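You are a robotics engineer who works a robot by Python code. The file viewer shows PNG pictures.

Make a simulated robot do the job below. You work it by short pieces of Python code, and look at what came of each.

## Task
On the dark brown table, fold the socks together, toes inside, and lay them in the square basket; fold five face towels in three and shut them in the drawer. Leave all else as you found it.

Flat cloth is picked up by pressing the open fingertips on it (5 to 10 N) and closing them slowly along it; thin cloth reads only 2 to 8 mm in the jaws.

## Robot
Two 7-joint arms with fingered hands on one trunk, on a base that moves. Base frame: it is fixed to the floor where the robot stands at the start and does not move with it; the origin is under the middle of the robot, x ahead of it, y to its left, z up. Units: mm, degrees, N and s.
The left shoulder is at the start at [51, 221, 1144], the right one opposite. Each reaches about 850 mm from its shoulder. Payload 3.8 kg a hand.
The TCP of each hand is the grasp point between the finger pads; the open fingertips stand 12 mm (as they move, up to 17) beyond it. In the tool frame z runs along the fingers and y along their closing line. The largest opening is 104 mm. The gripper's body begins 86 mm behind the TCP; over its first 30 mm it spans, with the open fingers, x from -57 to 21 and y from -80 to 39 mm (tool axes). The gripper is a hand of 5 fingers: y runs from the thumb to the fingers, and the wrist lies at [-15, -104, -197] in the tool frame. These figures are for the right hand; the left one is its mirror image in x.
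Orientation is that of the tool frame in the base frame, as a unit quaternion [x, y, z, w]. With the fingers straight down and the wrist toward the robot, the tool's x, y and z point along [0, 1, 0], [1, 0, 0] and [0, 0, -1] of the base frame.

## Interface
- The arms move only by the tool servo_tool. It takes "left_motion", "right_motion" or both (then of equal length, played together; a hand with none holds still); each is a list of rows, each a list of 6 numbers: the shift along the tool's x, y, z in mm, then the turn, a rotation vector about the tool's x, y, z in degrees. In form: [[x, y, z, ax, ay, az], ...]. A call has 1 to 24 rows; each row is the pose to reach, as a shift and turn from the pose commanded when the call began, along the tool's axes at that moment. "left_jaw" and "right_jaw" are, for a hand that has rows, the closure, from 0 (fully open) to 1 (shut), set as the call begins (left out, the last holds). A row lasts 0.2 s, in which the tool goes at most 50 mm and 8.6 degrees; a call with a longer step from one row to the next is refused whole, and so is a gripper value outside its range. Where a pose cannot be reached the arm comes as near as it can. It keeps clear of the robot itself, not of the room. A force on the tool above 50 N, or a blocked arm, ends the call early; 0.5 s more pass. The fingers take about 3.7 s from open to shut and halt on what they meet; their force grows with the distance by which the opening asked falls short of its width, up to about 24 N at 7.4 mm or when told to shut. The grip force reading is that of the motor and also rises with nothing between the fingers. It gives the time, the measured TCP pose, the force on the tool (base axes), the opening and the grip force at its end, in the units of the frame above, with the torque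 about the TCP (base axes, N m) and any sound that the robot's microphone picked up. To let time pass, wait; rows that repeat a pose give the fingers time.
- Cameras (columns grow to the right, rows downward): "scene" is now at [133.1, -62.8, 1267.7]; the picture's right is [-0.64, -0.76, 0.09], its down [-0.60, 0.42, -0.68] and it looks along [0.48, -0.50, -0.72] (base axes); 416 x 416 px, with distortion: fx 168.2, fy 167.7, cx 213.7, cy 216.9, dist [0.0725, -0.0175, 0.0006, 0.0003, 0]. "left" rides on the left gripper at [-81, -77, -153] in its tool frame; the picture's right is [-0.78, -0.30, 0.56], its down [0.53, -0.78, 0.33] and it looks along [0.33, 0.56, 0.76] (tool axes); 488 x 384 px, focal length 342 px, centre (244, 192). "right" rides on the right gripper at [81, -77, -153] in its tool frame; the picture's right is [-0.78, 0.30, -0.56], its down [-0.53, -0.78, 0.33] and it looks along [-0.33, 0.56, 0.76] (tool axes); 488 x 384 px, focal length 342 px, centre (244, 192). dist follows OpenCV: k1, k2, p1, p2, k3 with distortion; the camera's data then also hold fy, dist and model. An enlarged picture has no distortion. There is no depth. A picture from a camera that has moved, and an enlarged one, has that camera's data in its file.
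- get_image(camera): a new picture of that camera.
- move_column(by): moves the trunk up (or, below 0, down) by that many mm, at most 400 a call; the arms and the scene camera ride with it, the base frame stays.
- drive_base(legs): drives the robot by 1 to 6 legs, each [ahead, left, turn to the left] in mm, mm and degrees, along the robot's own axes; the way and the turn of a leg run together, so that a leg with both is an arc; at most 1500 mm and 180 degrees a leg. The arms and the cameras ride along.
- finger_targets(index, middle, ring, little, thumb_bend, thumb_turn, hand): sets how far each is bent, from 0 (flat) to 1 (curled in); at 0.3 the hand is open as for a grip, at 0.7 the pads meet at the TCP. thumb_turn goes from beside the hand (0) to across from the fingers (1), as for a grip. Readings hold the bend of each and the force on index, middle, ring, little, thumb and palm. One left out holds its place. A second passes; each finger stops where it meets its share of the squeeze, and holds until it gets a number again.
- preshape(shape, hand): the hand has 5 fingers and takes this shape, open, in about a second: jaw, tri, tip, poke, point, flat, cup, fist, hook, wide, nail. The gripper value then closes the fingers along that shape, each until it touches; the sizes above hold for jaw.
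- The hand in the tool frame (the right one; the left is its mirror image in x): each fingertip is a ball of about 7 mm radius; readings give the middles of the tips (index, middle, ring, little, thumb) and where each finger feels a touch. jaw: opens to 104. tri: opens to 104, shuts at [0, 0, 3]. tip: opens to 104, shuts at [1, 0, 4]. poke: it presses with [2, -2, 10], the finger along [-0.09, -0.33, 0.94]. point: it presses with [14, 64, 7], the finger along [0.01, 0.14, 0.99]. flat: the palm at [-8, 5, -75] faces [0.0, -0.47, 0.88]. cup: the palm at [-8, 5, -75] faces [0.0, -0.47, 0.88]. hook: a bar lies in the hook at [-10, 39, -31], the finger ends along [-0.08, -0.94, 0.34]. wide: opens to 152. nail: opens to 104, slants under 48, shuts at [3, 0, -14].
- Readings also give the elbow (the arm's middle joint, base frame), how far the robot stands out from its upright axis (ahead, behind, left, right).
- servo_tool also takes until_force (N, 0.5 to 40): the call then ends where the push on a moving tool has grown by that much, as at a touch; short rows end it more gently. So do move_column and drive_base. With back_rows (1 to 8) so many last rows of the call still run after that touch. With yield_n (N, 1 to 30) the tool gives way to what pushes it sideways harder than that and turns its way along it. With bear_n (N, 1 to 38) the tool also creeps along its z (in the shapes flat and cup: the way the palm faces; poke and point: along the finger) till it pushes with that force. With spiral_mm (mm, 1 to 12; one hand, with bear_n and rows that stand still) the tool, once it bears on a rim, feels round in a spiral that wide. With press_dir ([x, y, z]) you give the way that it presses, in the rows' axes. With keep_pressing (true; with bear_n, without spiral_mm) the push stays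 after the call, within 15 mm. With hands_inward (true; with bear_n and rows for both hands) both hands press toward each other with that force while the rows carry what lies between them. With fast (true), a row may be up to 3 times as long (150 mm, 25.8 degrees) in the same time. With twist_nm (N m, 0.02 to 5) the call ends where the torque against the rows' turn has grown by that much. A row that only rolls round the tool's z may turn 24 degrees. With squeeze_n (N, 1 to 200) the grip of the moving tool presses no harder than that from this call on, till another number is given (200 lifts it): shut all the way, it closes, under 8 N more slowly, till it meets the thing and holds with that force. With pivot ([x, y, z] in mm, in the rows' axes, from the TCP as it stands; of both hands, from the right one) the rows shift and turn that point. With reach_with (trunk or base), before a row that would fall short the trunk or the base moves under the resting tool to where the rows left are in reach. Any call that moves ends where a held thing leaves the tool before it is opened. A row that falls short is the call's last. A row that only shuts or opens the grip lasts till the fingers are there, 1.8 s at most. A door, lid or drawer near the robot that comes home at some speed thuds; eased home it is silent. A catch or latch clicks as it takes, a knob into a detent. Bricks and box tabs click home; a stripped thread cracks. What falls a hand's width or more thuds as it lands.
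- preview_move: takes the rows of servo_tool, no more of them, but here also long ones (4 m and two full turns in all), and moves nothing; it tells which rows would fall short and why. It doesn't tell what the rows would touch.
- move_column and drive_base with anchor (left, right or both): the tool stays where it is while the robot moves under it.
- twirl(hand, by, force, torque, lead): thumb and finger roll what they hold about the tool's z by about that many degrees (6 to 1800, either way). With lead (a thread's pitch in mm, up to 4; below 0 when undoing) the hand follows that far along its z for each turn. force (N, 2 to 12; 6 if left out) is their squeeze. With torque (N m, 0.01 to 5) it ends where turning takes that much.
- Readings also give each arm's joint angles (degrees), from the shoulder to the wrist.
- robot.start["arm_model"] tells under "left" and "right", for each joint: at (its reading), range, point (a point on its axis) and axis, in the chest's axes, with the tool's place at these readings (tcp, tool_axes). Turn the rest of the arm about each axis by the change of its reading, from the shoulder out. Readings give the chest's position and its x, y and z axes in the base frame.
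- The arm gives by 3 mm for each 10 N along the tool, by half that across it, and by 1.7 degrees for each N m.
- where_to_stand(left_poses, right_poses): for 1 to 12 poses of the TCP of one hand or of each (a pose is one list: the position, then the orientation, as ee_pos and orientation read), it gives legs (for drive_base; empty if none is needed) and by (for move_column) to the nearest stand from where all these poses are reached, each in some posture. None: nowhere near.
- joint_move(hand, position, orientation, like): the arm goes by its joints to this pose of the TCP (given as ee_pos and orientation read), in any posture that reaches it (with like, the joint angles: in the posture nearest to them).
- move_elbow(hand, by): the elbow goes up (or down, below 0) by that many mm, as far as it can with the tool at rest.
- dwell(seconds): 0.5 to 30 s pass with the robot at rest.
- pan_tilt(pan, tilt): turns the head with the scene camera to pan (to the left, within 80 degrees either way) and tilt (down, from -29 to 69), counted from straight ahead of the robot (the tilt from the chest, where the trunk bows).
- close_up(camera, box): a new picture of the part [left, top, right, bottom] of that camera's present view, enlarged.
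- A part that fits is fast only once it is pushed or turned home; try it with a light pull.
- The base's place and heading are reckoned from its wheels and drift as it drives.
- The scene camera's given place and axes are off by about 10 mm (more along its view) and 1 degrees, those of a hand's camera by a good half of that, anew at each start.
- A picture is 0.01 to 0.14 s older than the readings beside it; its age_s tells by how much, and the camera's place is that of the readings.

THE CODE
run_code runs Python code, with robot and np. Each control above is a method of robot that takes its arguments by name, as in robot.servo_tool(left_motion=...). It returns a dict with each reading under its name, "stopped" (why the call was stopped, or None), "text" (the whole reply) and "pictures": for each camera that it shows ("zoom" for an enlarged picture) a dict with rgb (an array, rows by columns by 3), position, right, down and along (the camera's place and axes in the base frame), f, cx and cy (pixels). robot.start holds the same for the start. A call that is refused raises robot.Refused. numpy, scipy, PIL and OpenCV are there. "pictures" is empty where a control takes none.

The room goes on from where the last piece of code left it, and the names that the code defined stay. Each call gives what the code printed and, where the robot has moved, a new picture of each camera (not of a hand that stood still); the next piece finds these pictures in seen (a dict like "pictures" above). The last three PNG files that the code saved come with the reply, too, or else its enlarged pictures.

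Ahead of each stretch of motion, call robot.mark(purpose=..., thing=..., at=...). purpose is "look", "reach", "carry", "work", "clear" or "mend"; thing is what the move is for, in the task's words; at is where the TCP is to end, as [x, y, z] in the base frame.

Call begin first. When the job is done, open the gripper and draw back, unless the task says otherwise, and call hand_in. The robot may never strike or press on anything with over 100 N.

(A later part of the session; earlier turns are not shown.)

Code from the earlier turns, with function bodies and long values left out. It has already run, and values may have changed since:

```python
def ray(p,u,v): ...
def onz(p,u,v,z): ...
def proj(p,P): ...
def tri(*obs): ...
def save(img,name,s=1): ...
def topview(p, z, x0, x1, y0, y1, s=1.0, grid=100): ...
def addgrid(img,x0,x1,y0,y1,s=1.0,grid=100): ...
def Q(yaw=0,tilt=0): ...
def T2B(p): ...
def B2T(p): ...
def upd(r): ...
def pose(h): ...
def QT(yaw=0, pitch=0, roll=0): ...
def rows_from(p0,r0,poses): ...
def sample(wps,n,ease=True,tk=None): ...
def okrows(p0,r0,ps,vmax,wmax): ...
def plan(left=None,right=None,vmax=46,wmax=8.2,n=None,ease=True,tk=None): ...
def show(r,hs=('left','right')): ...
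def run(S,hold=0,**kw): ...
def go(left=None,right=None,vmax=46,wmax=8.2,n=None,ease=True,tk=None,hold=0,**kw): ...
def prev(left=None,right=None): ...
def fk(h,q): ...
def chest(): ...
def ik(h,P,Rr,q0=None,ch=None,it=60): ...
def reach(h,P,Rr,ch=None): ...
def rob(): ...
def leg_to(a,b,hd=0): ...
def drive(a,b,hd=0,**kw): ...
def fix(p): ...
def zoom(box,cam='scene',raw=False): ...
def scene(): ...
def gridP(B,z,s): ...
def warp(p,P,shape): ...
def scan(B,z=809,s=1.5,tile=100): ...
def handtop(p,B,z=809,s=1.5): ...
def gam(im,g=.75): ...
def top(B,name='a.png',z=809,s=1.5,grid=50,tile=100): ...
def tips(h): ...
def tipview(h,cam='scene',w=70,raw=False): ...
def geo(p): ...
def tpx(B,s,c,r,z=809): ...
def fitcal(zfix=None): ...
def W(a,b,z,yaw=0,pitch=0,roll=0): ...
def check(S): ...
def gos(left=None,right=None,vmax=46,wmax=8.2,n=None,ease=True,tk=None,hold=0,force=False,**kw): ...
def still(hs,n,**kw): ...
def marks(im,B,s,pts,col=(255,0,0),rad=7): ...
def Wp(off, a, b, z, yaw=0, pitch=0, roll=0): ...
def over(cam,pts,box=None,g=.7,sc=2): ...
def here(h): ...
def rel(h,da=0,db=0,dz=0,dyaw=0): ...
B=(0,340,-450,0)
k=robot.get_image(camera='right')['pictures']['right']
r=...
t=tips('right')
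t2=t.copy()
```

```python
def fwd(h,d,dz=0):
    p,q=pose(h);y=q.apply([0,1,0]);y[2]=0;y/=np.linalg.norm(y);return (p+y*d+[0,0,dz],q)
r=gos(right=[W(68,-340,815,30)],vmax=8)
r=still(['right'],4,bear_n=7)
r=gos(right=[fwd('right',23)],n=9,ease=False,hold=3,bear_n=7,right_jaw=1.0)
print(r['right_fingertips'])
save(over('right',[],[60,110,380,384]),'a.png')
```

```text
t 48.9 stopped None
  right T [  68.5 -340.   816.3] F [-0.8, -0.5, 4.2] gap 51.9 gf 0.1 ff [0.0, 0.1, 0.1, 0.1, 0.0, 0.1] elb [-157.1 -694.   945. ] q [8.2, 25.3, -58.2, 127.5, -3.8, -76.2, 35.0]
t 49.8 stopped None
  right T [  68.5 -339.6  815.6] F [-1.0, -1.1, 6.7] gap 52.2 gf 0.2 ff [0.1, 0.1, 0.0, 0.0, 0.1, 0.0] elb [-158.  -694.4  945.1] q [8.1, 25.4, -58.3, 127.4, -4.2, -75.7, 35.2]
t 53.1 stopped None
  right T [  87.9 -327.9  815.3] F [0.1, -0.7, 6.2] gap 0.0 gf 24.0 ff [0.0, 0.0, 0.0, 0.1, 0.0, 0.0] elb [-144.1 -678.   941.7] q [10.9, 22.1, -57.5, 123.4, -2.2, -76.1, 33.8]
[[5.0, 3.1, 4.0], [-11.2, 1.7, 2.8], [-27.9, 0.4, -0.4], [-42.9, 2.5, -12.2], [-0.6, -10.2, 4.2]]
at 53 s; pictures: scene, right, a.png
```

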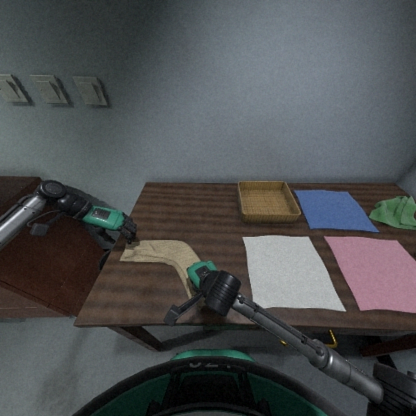

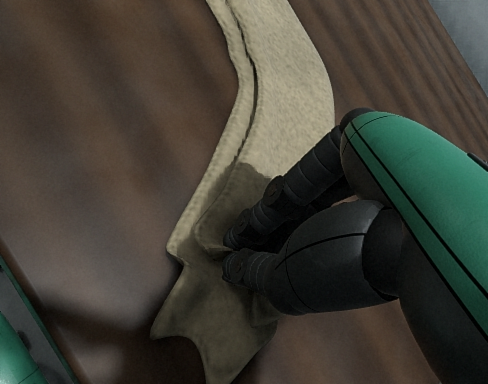

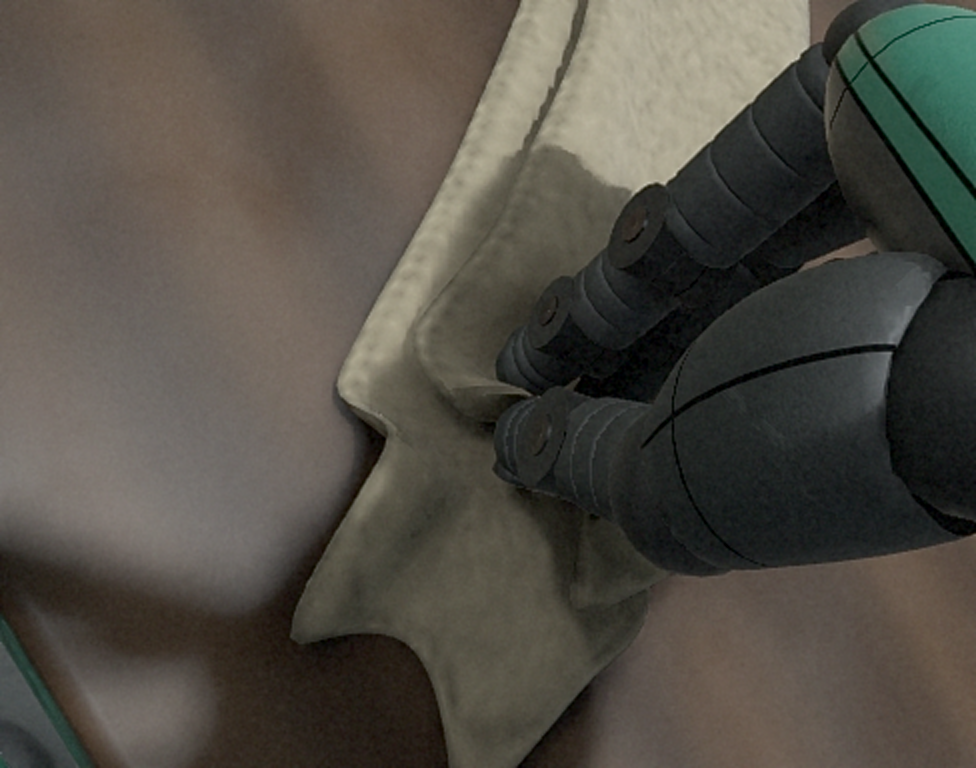

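```python
robot.mark(purpose='work',thing='fold the toes in',at=list(T2B([205,-224,835])))
r=gos(right=[W(100,-321,855,32,-5)],vmax=12)
save(over('right',[],[60,110,380,384]),'a.png')
save(over('left',[],[200,0,488,230]),'b.png')
```

```text
t 54.7 stopped None
  right T [ 100.1 -321.9  852.1] F [-0.2, 0.0, -0.2] gap 0.0 gf 24.0 ff [0.1, 0.1, 0.0, 0.0, 0.1, 0.0] elb [-110.5 -651.9  942.9] q [17.4, 16.5, -54.9, 122.9, 6.2, -87.9, 28.5]
at 55 s; pictures: scene, right, a.png, b.png
```

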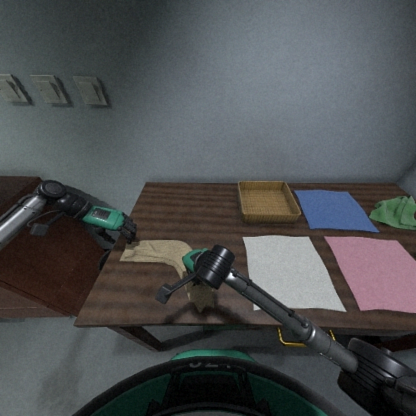

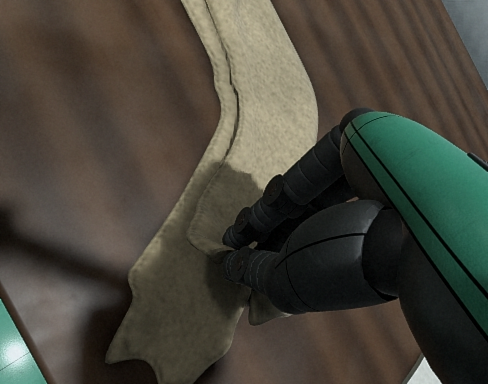

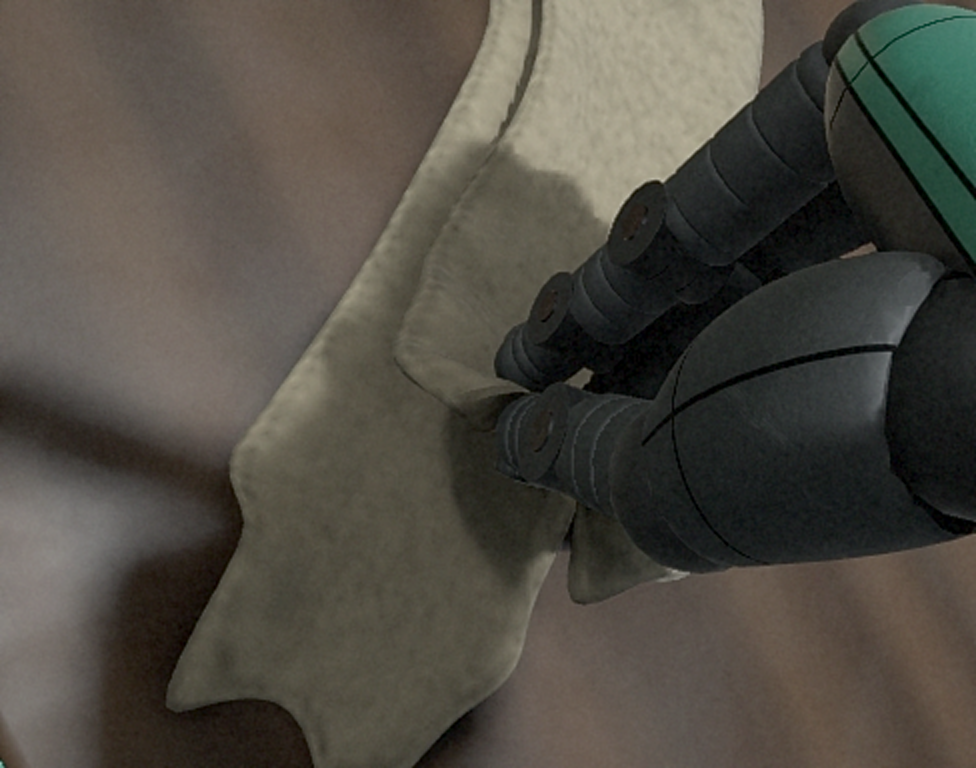

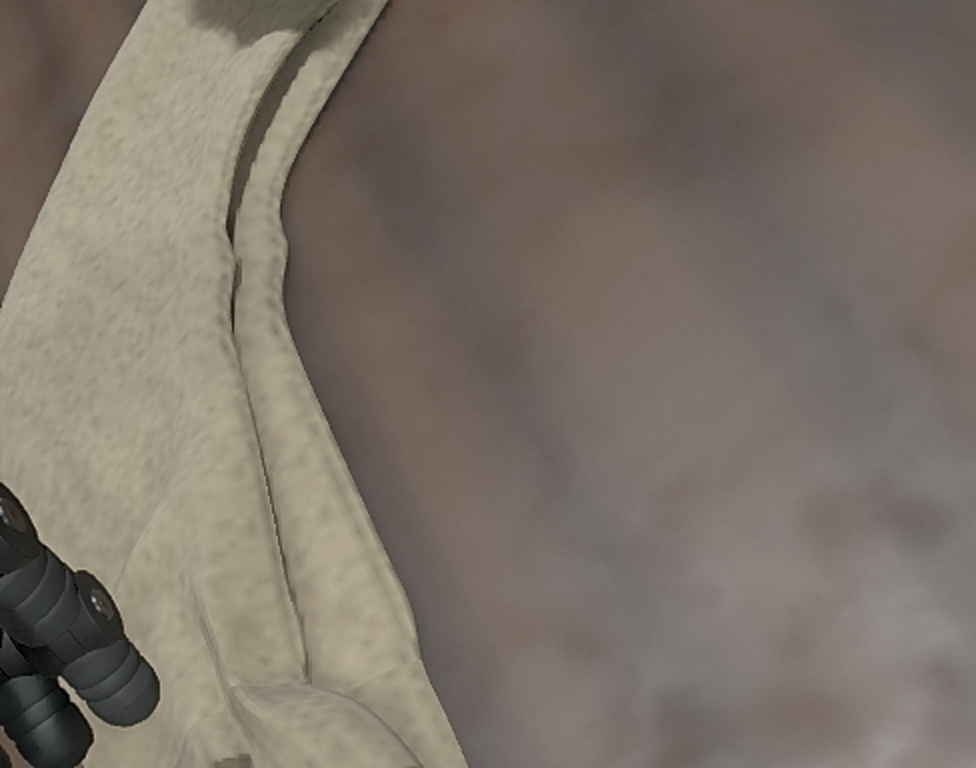

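```python
S=plan(right=[W(128,-305,880,37,-12),W(165,-277,884,45,-20),W(197,-238,860,52,-28),W(207,-222,830,55,-33)],vmax=20,wmax=4)
print(len(S['right']));ok=check(S)
if ok:
    r=run(S);show(r,['right'])
    save(over('right',[],[60,110,380,384]),'a.png')
    save(over('scene',[],[130,210,250,330]),'b.png')
```

```text
13
t 57.7 stopped None
  right T [ 207.6 -221.3  831. ] F [0.0, -0.2, 0.0] gap 0.0 gf 24.1 ff [0.1, 0.0, 0.0, 0.0, 0.0, 0.1] elb [  50.6 -486.4 1093.1] q [65.4, -15.4, -76.6, 47.8, 55.1, -82.0, 6.0]
at 58 s; pictures: scene, right, a.png, b.png
```

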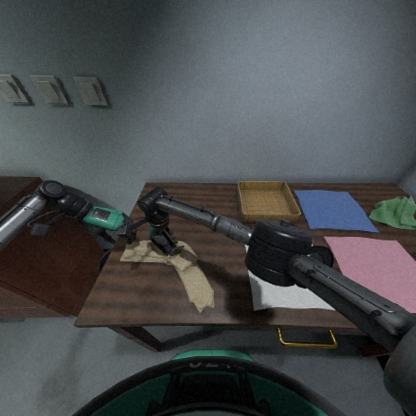

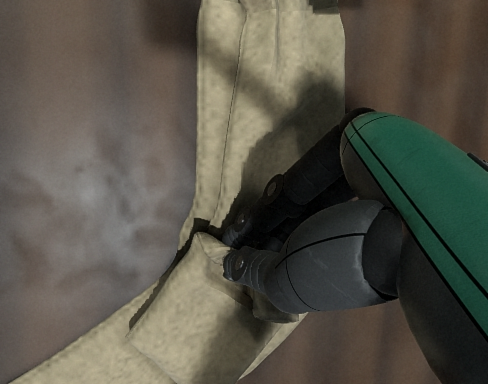

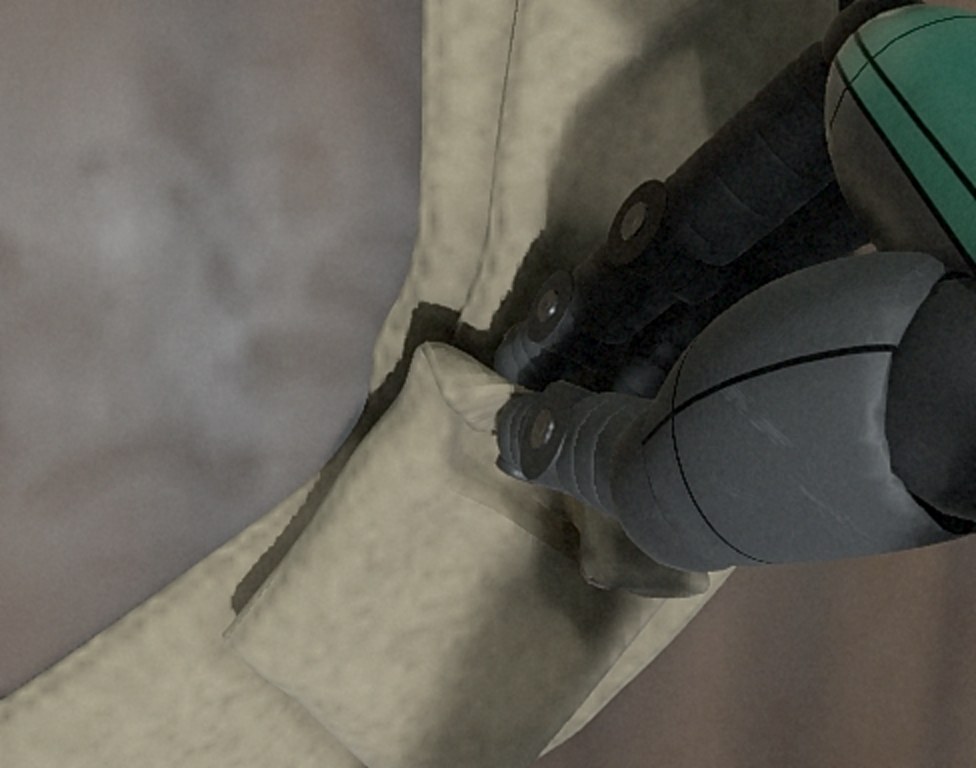

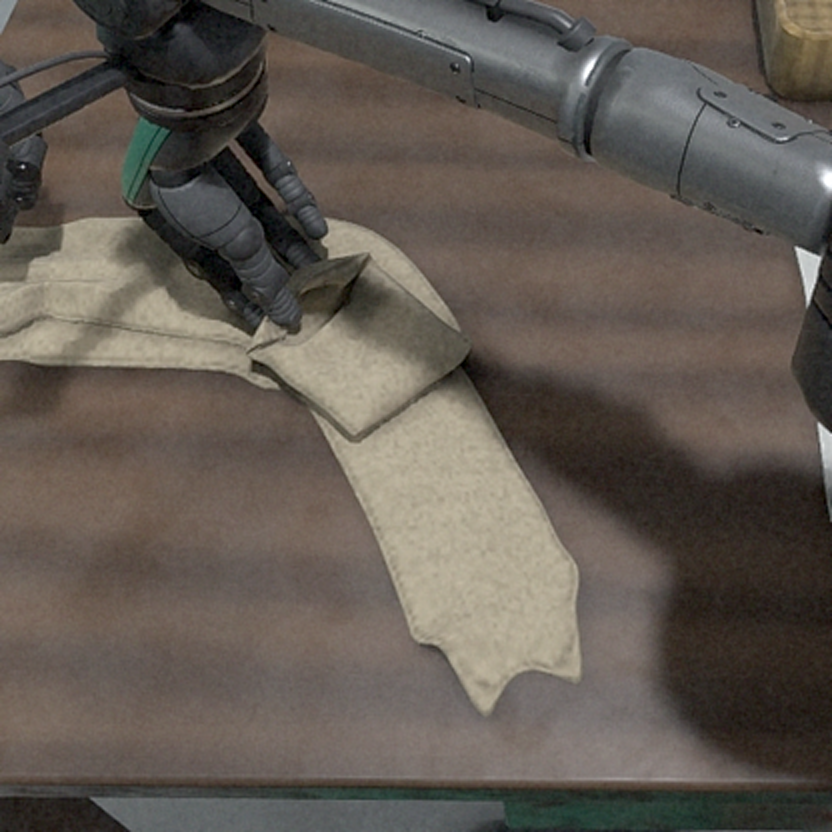

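```python
robot.mark(purpose='clear',thing='upper toe',at=list(T2B([222,-200,860])))
r=gos(right=[W(209,-219,833,55,-33)],n=4,right_jaw=.78)
r=gos(right=[W(222,-200,838,55,-33),W(226,-196,870,52,-28),W(170,-265,890,42,-14),W(75,-340,860,32,-3)],vmax=35,wmax=6,right_jaw=.62)
save(over('right',[],[0,0,400,384]),'a.png')
B=(0,340,-450,0);im=top(B,'b.png',z=806,s=2)
k=robot.get_image(camera='right')['pictures']['right']
save(addgrid(gam(handtop(k,B,z=804,s=2)),*B,s=2,grid=50),'c.png')
```

```text
t 59.5 stopped None
  right T [ 208.6 -219.2  831.7] F [-0.1, -0.3, -0.4] gap 24.6 gf 0.0 ff [0.0, 0.0, 0.0, 0.0, 0.0, 0.1] elb [  57.8 -486.  1107. ] q [69.5, -15.3, -83.6, 47.0, 63.2, -79.1, 7.6]
t 62.4 stopped None
  right T [  74.2 -340.5  861. ] F [-0.1, 0.1, 0.0] gap 39.7 gf 0.1 ff [0.1, 0.1, 0.0, 0.0, 0.1, 0.0] elb [  19.8 -731.6 1070.9] q [59.7, 34.1, -93.3, 130.9, 22.6, -78.0, 67.9]
at 62 s; pictures: scene, right, a.png, b.png, c.png
```

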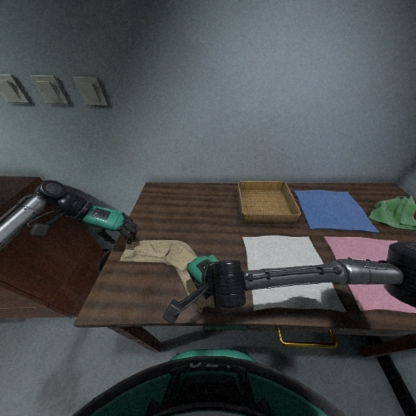

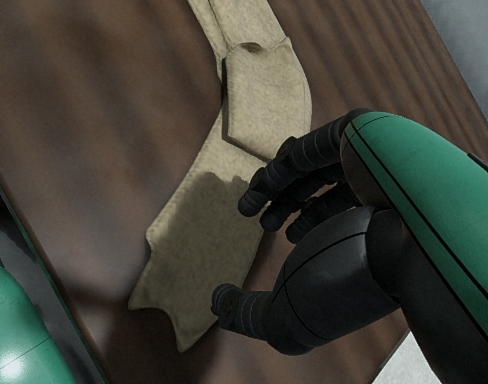

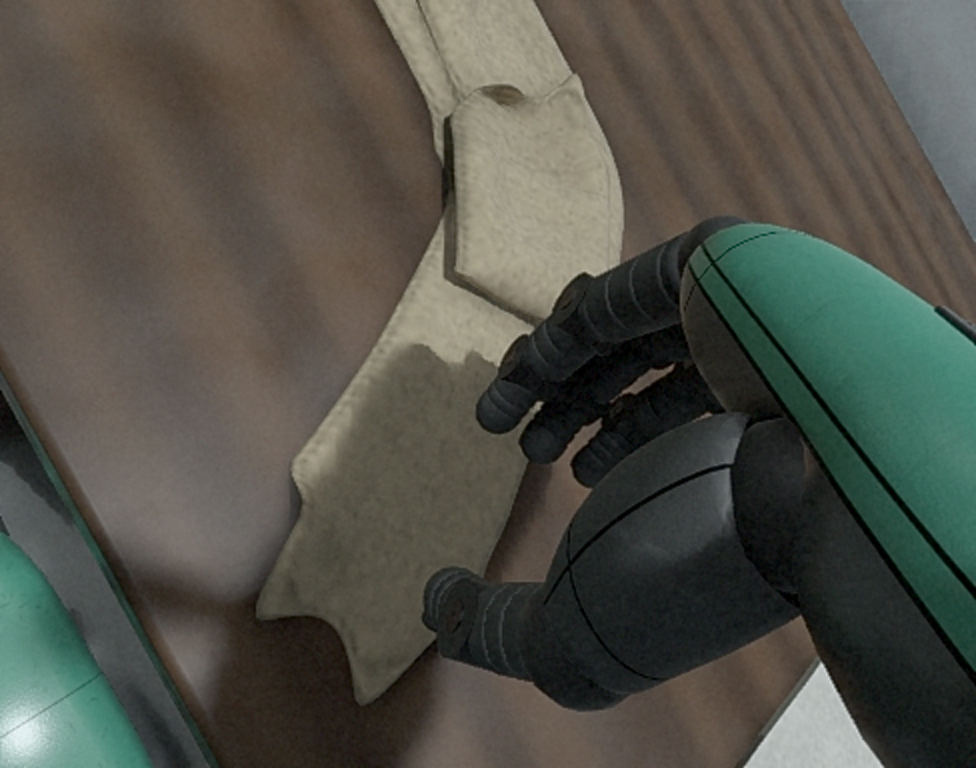

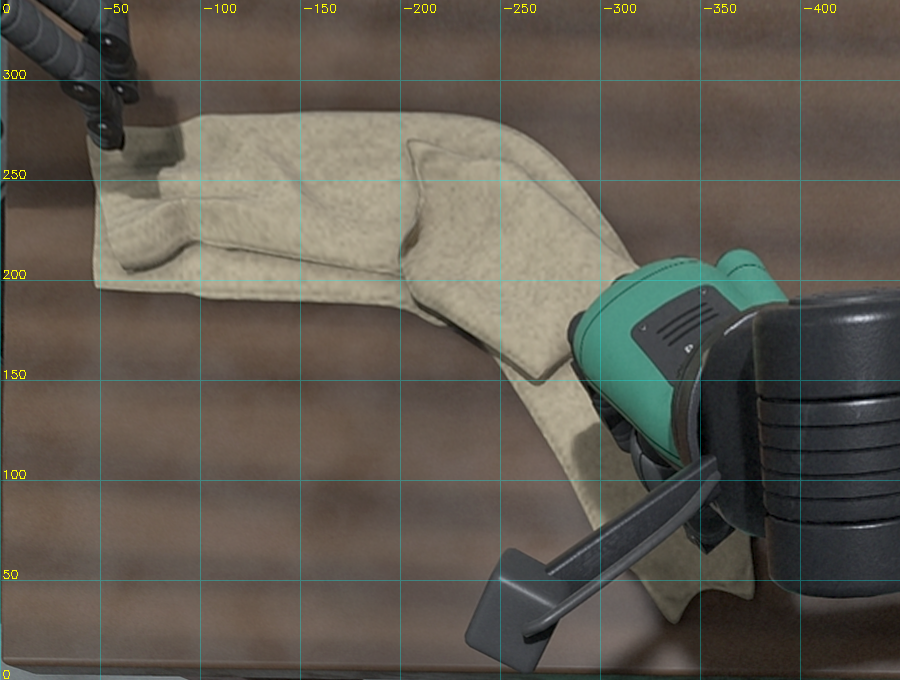

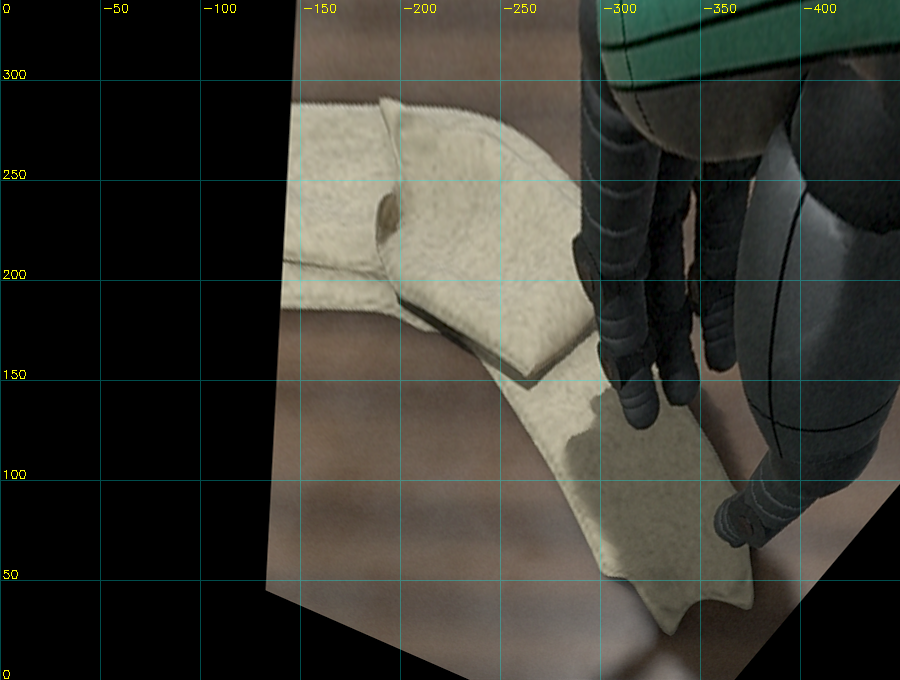

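```python
robot.mark(purpose='reach',thing='toe of the lower sock',at=list(T2B([65,-339,814])))
r=gos(right=[W(65,-339,816,30,1)],vmax=14,right_jaw=.70)
t=tips('right');
save(over('right',list(t[[0,1,2,4]]),[60,110,380,384]),'a.png')
r=still(['right'],5,bear_n=7)
r=gos(right=[fwd('right',14)],n=6,ease=False,hold=3,bear_n=7,right_jaw=1.0)
print(r['right_fingertips'])
save(over('right',[],[60,110,380,384]),'b.png')
```

```text
t 63.7 stopped None
  right T [  65.2 -338.2  815.8] F [-0.2, 0.2, 0.0] gap 31.9 gf 0.0 ff [0.0, 0.1, 0.0, 0.0, 0.0, 0.0] elb [  -1.1 -732.7 1046.2] q [53.1, 34.3, -98.3, 127.9, 7.5, -74.1, 73.1]
t 65.2 stopped None
  right T [  65.6 -337.7  813.2] F [-0.4, -0.3, 6.7] gap 30.4 gf 0.1 ff [0.0, 0.0, 0.0, 0.1, 0.1, 0.0] elb [  -2.1 -733.  1045.1] q [52.8, 34.3, -98.3, 127.4, 7.3, -73.4, 73.0]
t 67.6 stopped None
  right T [  77.6 -331.1  814. ] F [0.0, -1.6, 7.5] gap 0.0 gf 24.0 ff [0.1, 0.1, 0.0, 0.0, 0.0, 0.0] elb [   2.5 -725.9 1045.1] q [53.3, 32.9, -97.1, 125.3, 8.8, -72.9, 72.1]
[[4.7, 5.5, 4.8], [-7.9, 3.3, 5.3], [-27.8, -1.0, -0.1], [-42.0, 1.5, -12.4], [0.5, -10.3, 4.6]]
at 68 s; pictures: scene, right, a.png, b.png
```

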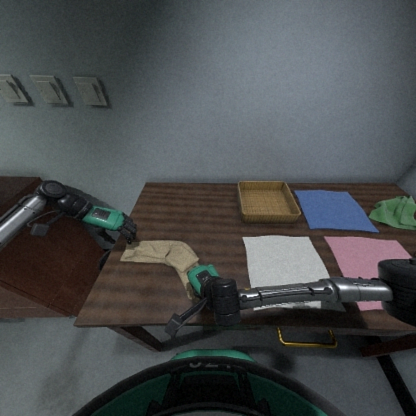

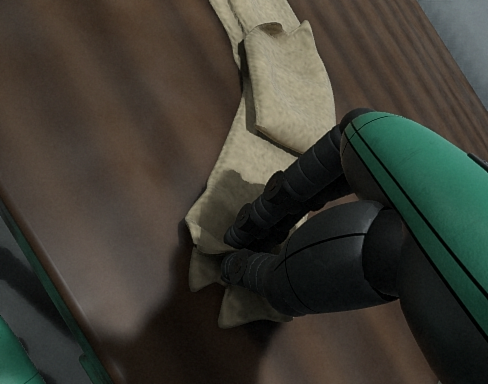

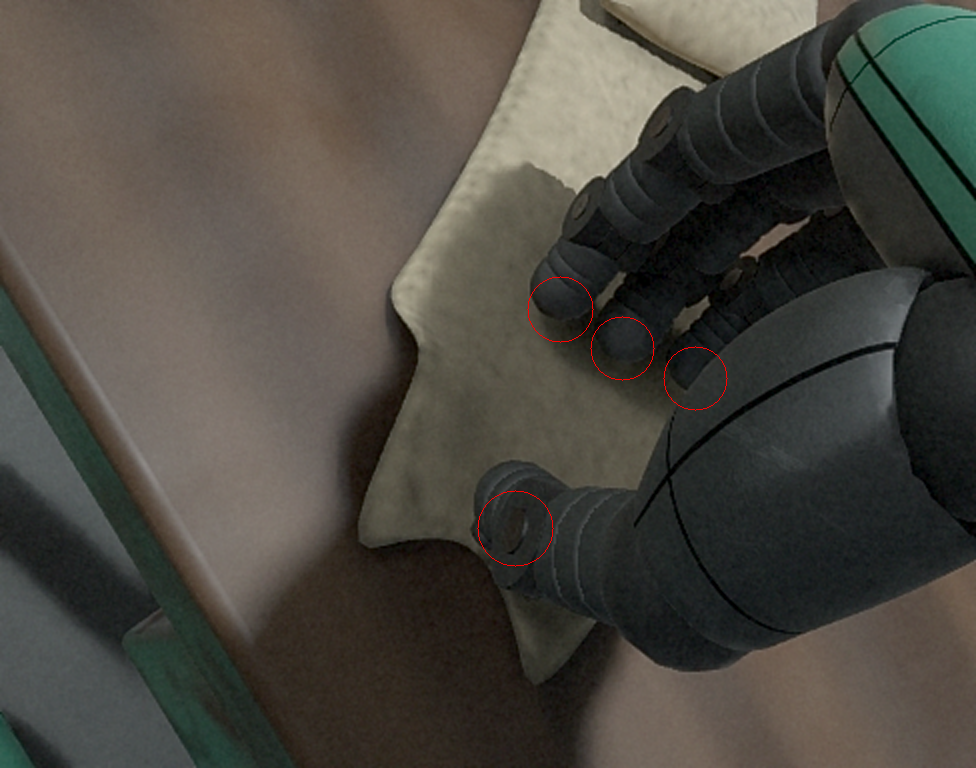

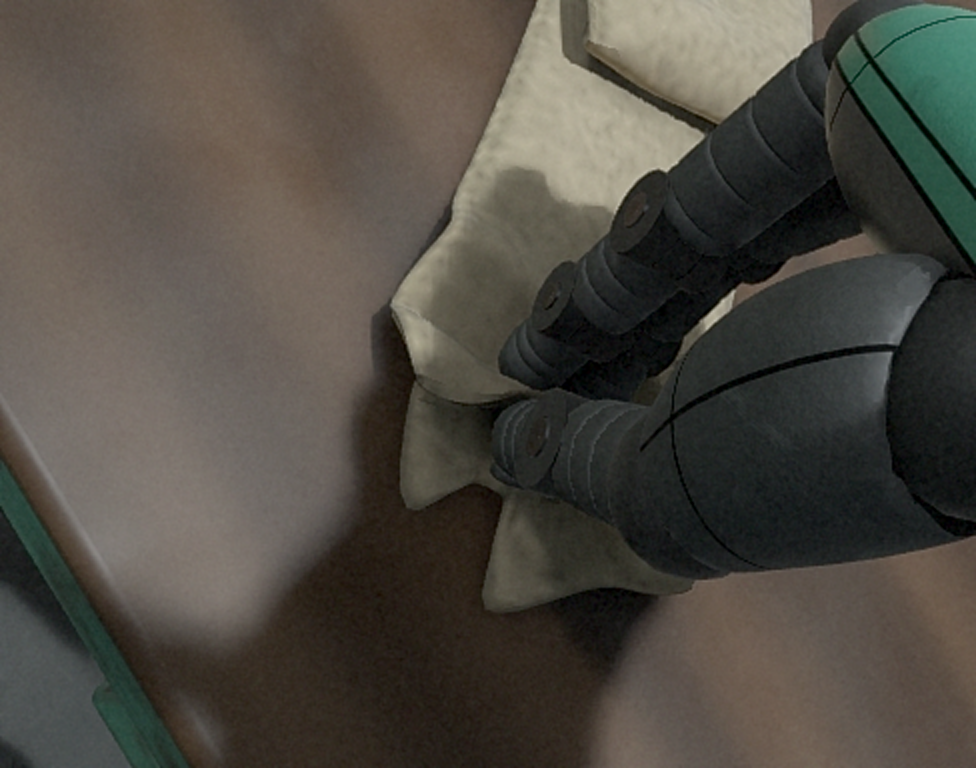

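```python
robot.mark(purpose='work',thing='fold the toes in',at=list(T2B([208,-231,838])))
r=gos(right=[W(90,-325,852,32,-5),W(122,-310,887,37,-12),W(162,-284,896,45,-20),W(195,-248,872,53,-28),W(208,-230,839,57,-33)],vmax=24,wmax=4)
save(over('right',[],[60,110,380,384]),'a.png')
save(over('scene',[],[130,210,250,330]),'b.png')
```

```text
t 71.4 stopped None
  right T [ 208.2 -230.4  835.6] F [0.0, -0.4, 0.0] gap 0.0 gf 24.0 ff [0.0, 0.1, 0.0, 0.1, 0.0, 0.0] elb [  63.4 -499.3 1110.1] q [70.5, -12.6, -85.1, 50.6, 65.4, -79.3, 6.7]
at 71 s; pictures: scene, right, a.png, b.png
```

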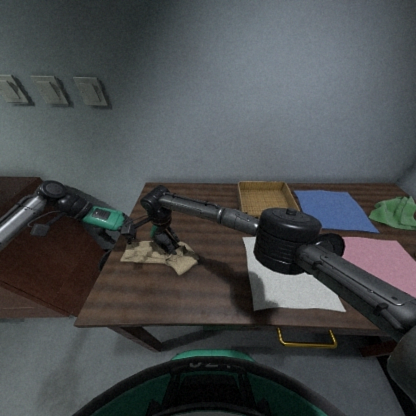

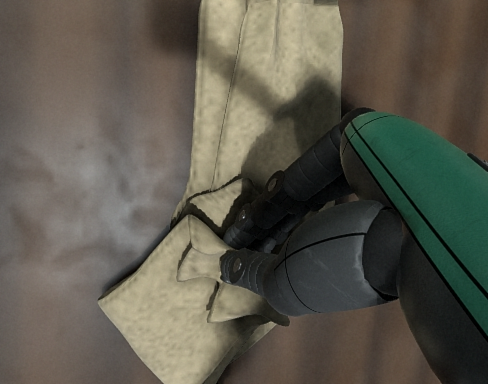

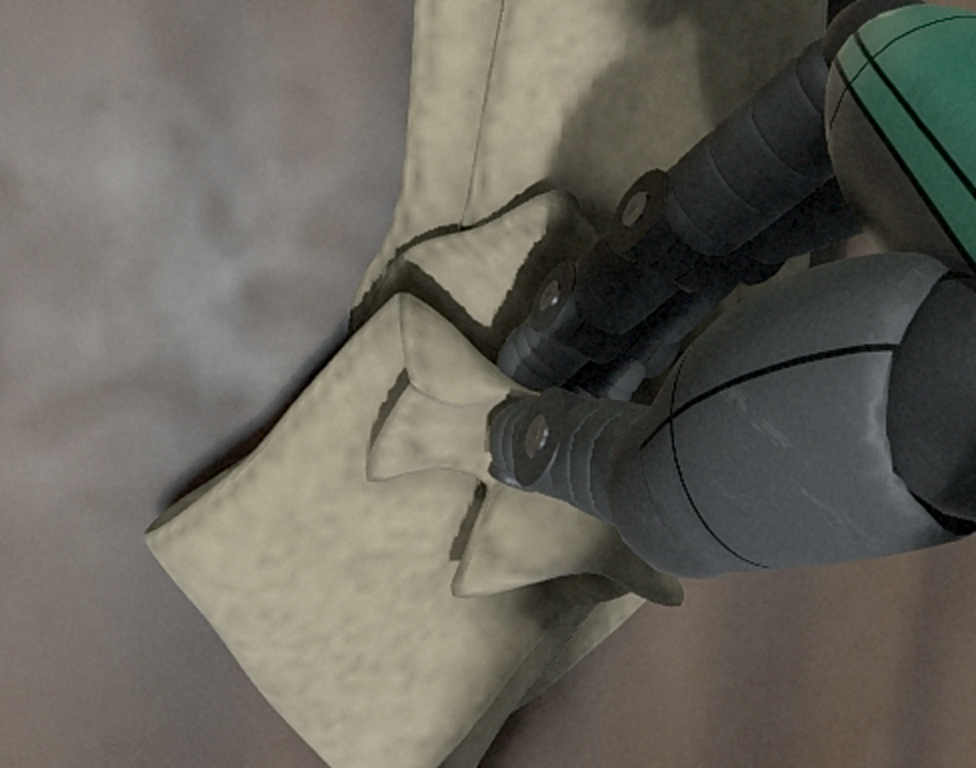

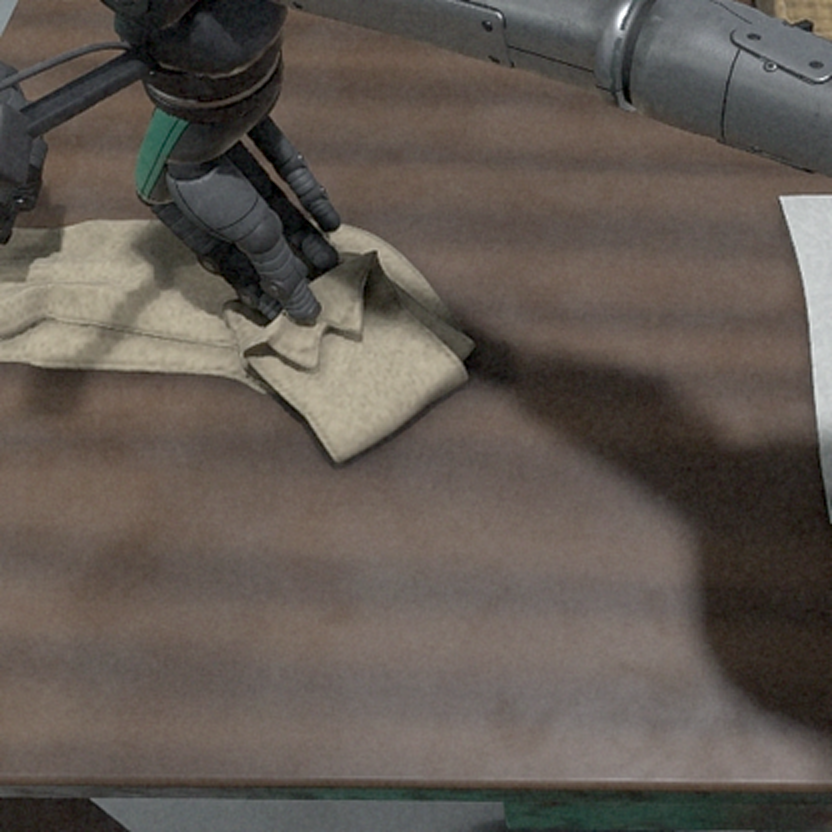

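```python
robot.mark(purpose='clear',thing='lower toe',at=list(T2B([190,-400,890])))
r=gos(right=[W(209,-228,838,57,-33)],n=4,right_jaw=.78)
save(over('right',[],[60,110,380,384]),'c.png')
r=gos(right=[W(228,-199,841,57,-33),W(232,-195,872,55,-28),W(215,-290,900,48,-12),W(200,-400,895,45,0)],vmax=35,wmax=6)
save(over('right',[],[0,0,300,240]),'a.png')
B=(100,340,-380,0);im=top(B,'b.png',z=810,s=2.5,tile=70)
```

```text
t 73.0 stopped None
  right T [ 208.7 -227.9  837.8] F [0.1, -0.1, -0.3] gap 25.2 gf 0.1 ff [0.0, 0.0, 0.1, 0.0, 0.1, 0.1] elb [  63.2 -497.5 1110.9] q [70.7, -13.1, -85.0, 50.1, 65.4, -79.4, 6.6]
right hand would fall short: row 2 (row 2: joint 2 at its end (1 is at the shoulder); short by 3.0 mm and 0.0 degrees; another posture of the arm reaches the last pose; with reach_with the robot looks for a place from which the rows are in reach)
Traceback (most recent call last):
  File "code35", line 5, in <module>
    r=gos(right=[W(228,-199,841,57,-33),W(232,-195,872,55,-28),W(215,-290,900,48,-12),W(200,-400,895,45,0)],vmax=35,wmax=6)
  File "code15", line 13, in gos
    if not check(S) and not force: raise RuntimeError('not in reach')
                                   ^^^^^^^^^^^^^^^^^^^^^^^^^^^^^^^^^^
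RuntimeError: not in reach
at 73 s; pictures: scene, right, c.png
```

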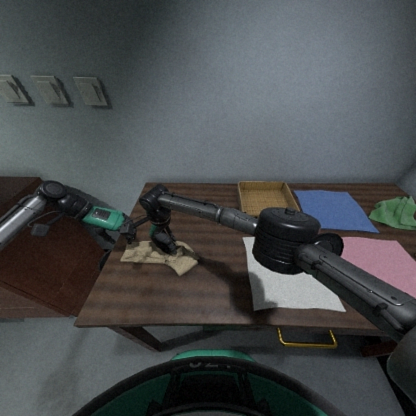

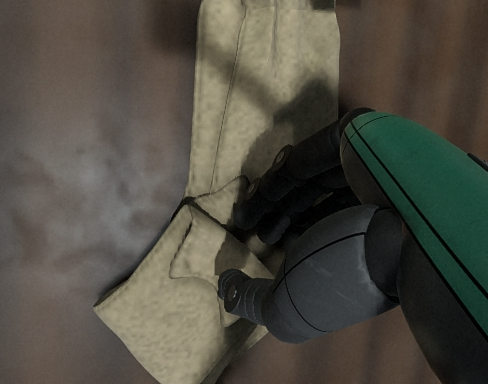

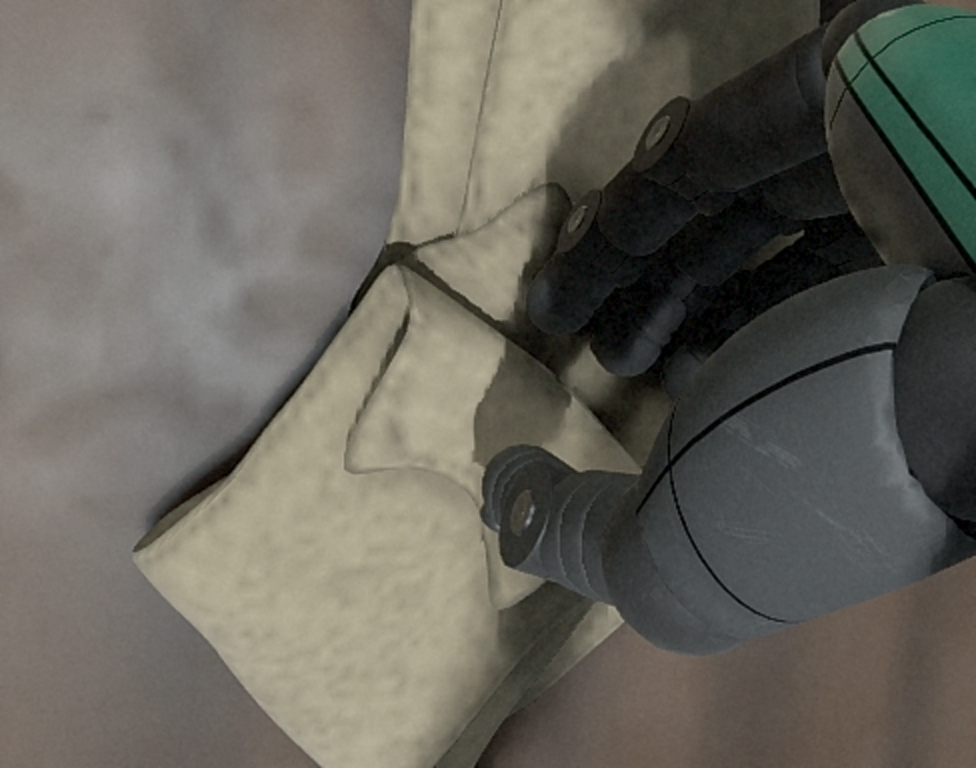

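```python
r=gos(right=[W(212,-223,868,56,-28),W(205,-290,900,50,-12),W(200,-400,895,45,0)],vmax=35,wmax=6)
save(over('right',[],[0,0,300,240]),'a.png')
B=(100,340,-380,0);im=top(B,'b.png',z=810,s=2.5,tile=70)
k=robot.get_image(camera='left')['pictures']['left']
save(addgrid(gam(handtop(k,B,z=808,s=2.5)),*B,s=2.5,grid=50),'c.png')
```

```text
t 75.3 stopped None
  right T [ 199.9 -400.5  895.6] F [-0.1, 0.0, -0.2] gap 25.2 gf 0.0 ff [0.0, 0.0, 0.0, 0.0, 0.1, 0.1] elb [   1.3 -785.5 1113.9] q [64.7, 47.0, -80.9, 118.9, 48.1, -55.3, 31.5]
at 75 s; pictures: scene, right, a.png, b.png, c.png
```

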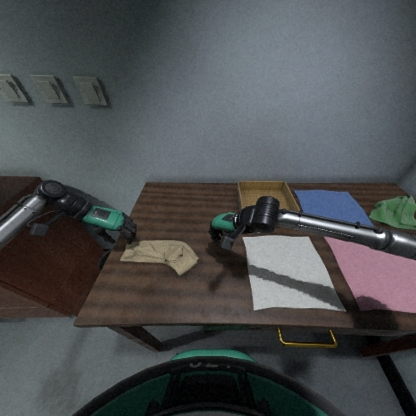

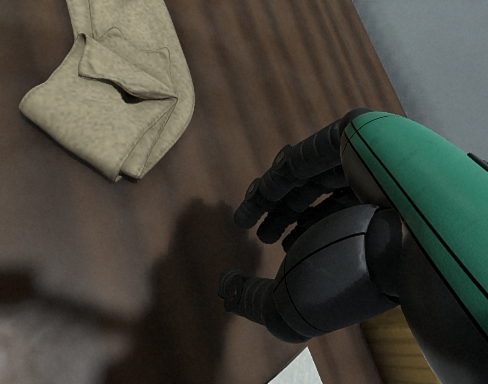

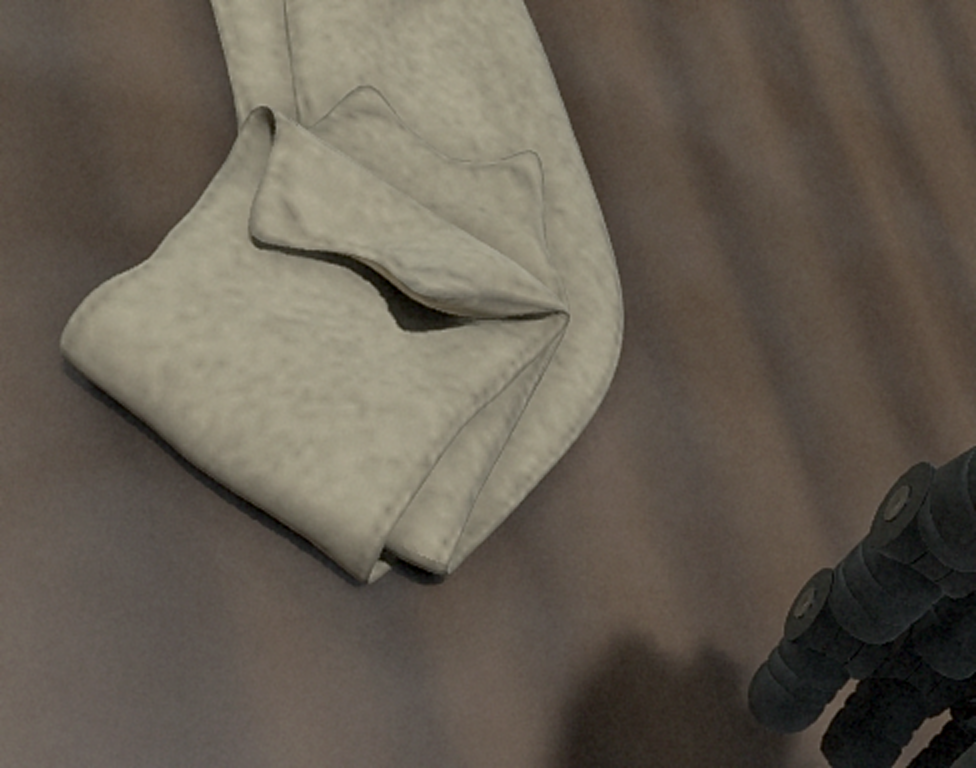

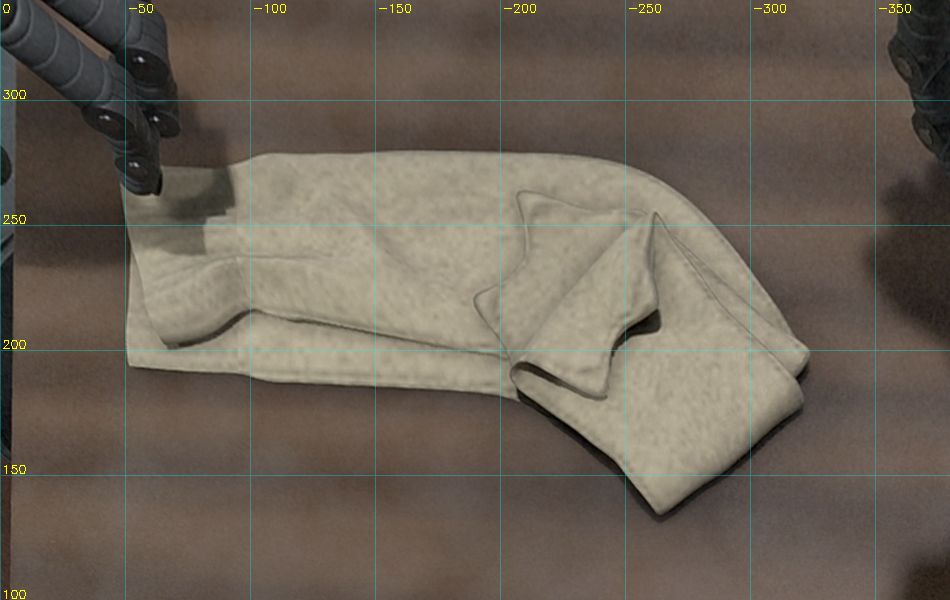

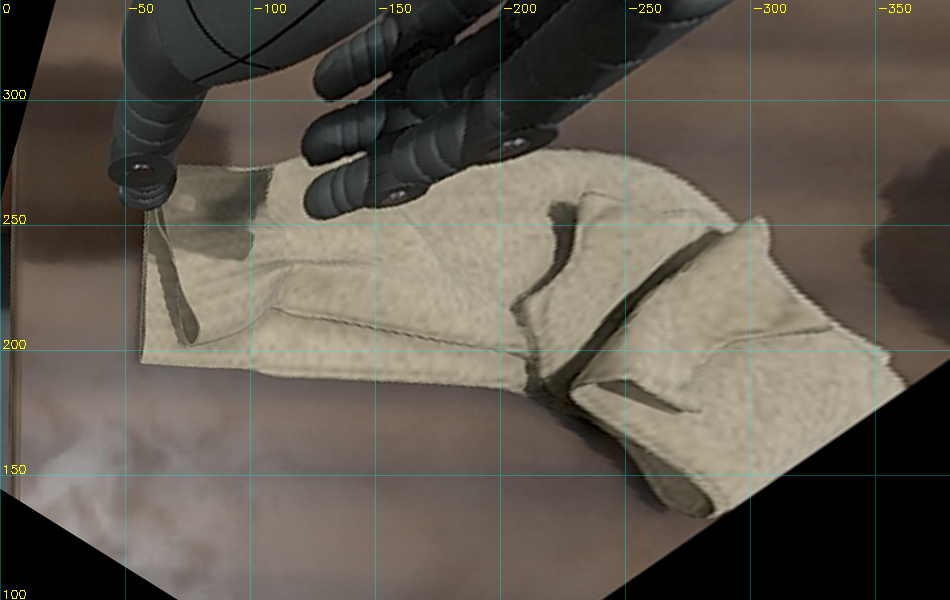

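```python
robot.mark(purpose='reach',thing='cuffs of the socks',at=list(T2B([236,-81,815])))
prev(left=[W(236,-81,815,-90),W(228,-180,890,-97,-18),W(213,-242,845,-105,-33),W(205,-270,848,-105,-33)])
r=gos(left=[W(236,-79,840,-90),W(236,-82,820,-90,1)],vmax=16,left_jaw=.6)
t=tips('left');t[:,2]=807
save(over('left',list(t[[0,1,2,4]]),[120,110,440,384]),'a.png')
```

```text
every row is in reach
left fingertips at the last pose, as now bent (base frame): [[732.0, -291.0, 829.0], [747.0, -299.0, 829.0], [760.0, -309.0, 832.0], [770.0, -323.0, 841.0], [758.0, -253.0, 860.0]]
t 76.5 stopped None
  left T [235.5 -82.1 819.6] F [0.2, 0.2, 0.9] gap 39.1 gf 0.0 ff [0.0, 0.0, 0.0, 0.0, 0.1, 0.1] elb [ -76.    51.  1038.1] q [29.8, 45.8, -25.1, 78.5, 87.7, -84.8, -83.8]
at 77 s; pictures: scene, left, a.png
```

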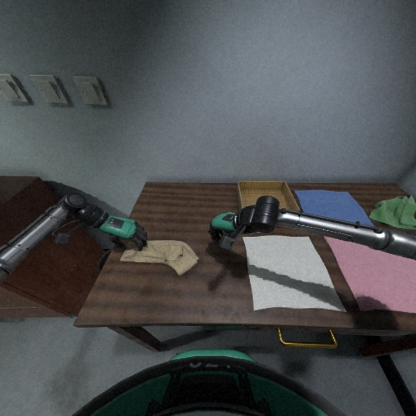

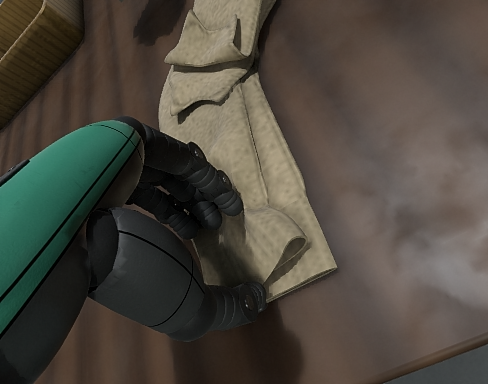

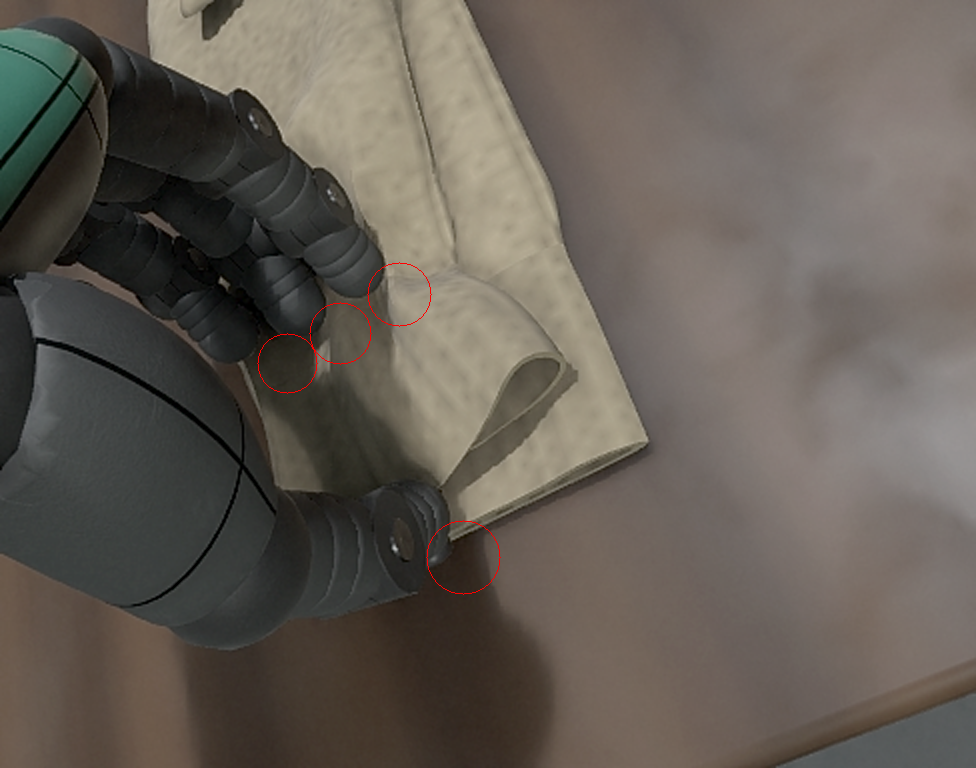

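```python
r=gos(left=[W(237,-89,821,-90,0),W(237,-91,816,-90,0)],vmax=7)
r=still(['left'],4,bear_n=9)
r=gos(left=[fwd('left',16)],n=7,ease=False,hold=3,bear_n=9,left_jaw=1.0)
print(r['left_fingertips'])
save(over('left',[],[120,110,440,384]),'a.png')
robot.mark(purpose='work',thing='fold the cuffs over the toes',at=list(T2B([213,-245,845])))
r=gos(left=[W(236,-118,848,-92,-5)],vmax=12)
save(over('left',[],[120,110,440,384]),'b.png')
save(over('scene',[],[105,205,205,305]),'c.png')
```

```text
t 77.2 stopped None
  left T [237.1 -90.  816.8] F [0.3, 1.0, 2.8] gap 39.1 gf 0.0 ff [0.0, 0.1, 0.1, 0.0, 0.0, 0.0] elb [ -74.6   48.2 1036.1] q [29.8, 45.1, -25.7, 79.2, 86.6, -83.9, -82.3]
t 78.6 stopped None
  left T [237.4 -90.4 814.9] F [-1.2, 1.8, 9.2] gap 41.8 gf 0.1 ff [0.0, 0.1, 0.0, 0.0, 0.0, 0.1] elb [ -74.3   47.2 1034.9] q [29.9, 44.8, -25.6, 78.5, 86.6, -83.8, -83.0]
t 81.2 stopped None
  left T [ 237.6 -106.4  816.3] F [1.6, 1.4, 9.1] gap 0.0 gf 23.9 ff [0.1, 0.0, 0.0, 0.0, 0.0, 0.1] elb [ -73.5   43.4 1032. ] q [29.7, 44.0, -26.3, 80.7, 85.4, -82.9, -80.5]
[[-8.0, 6.1, 4.6], [10.8, 4.6, 4.4], [27.3, 0.3, 0.1], [43.5, 1.5, -11.6], [0.2, -9.6, 4.2]]
t 82.7 stopped None
  left T [ 236.  -117.6  843.9] F [0.1, 0.4, 0.0] gap 0.0 gf 23.5 ff [0.0, 0.0, 0.0, 0.1, 0.1, 0.0] elb [ -66.    46.9 1040.1] q [32.4, 45.0, -28.6, 87.3, 81.4, -85.9, -73.8]
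at 83 s; pictures: scene, left, a.png, b.png, c.png
```

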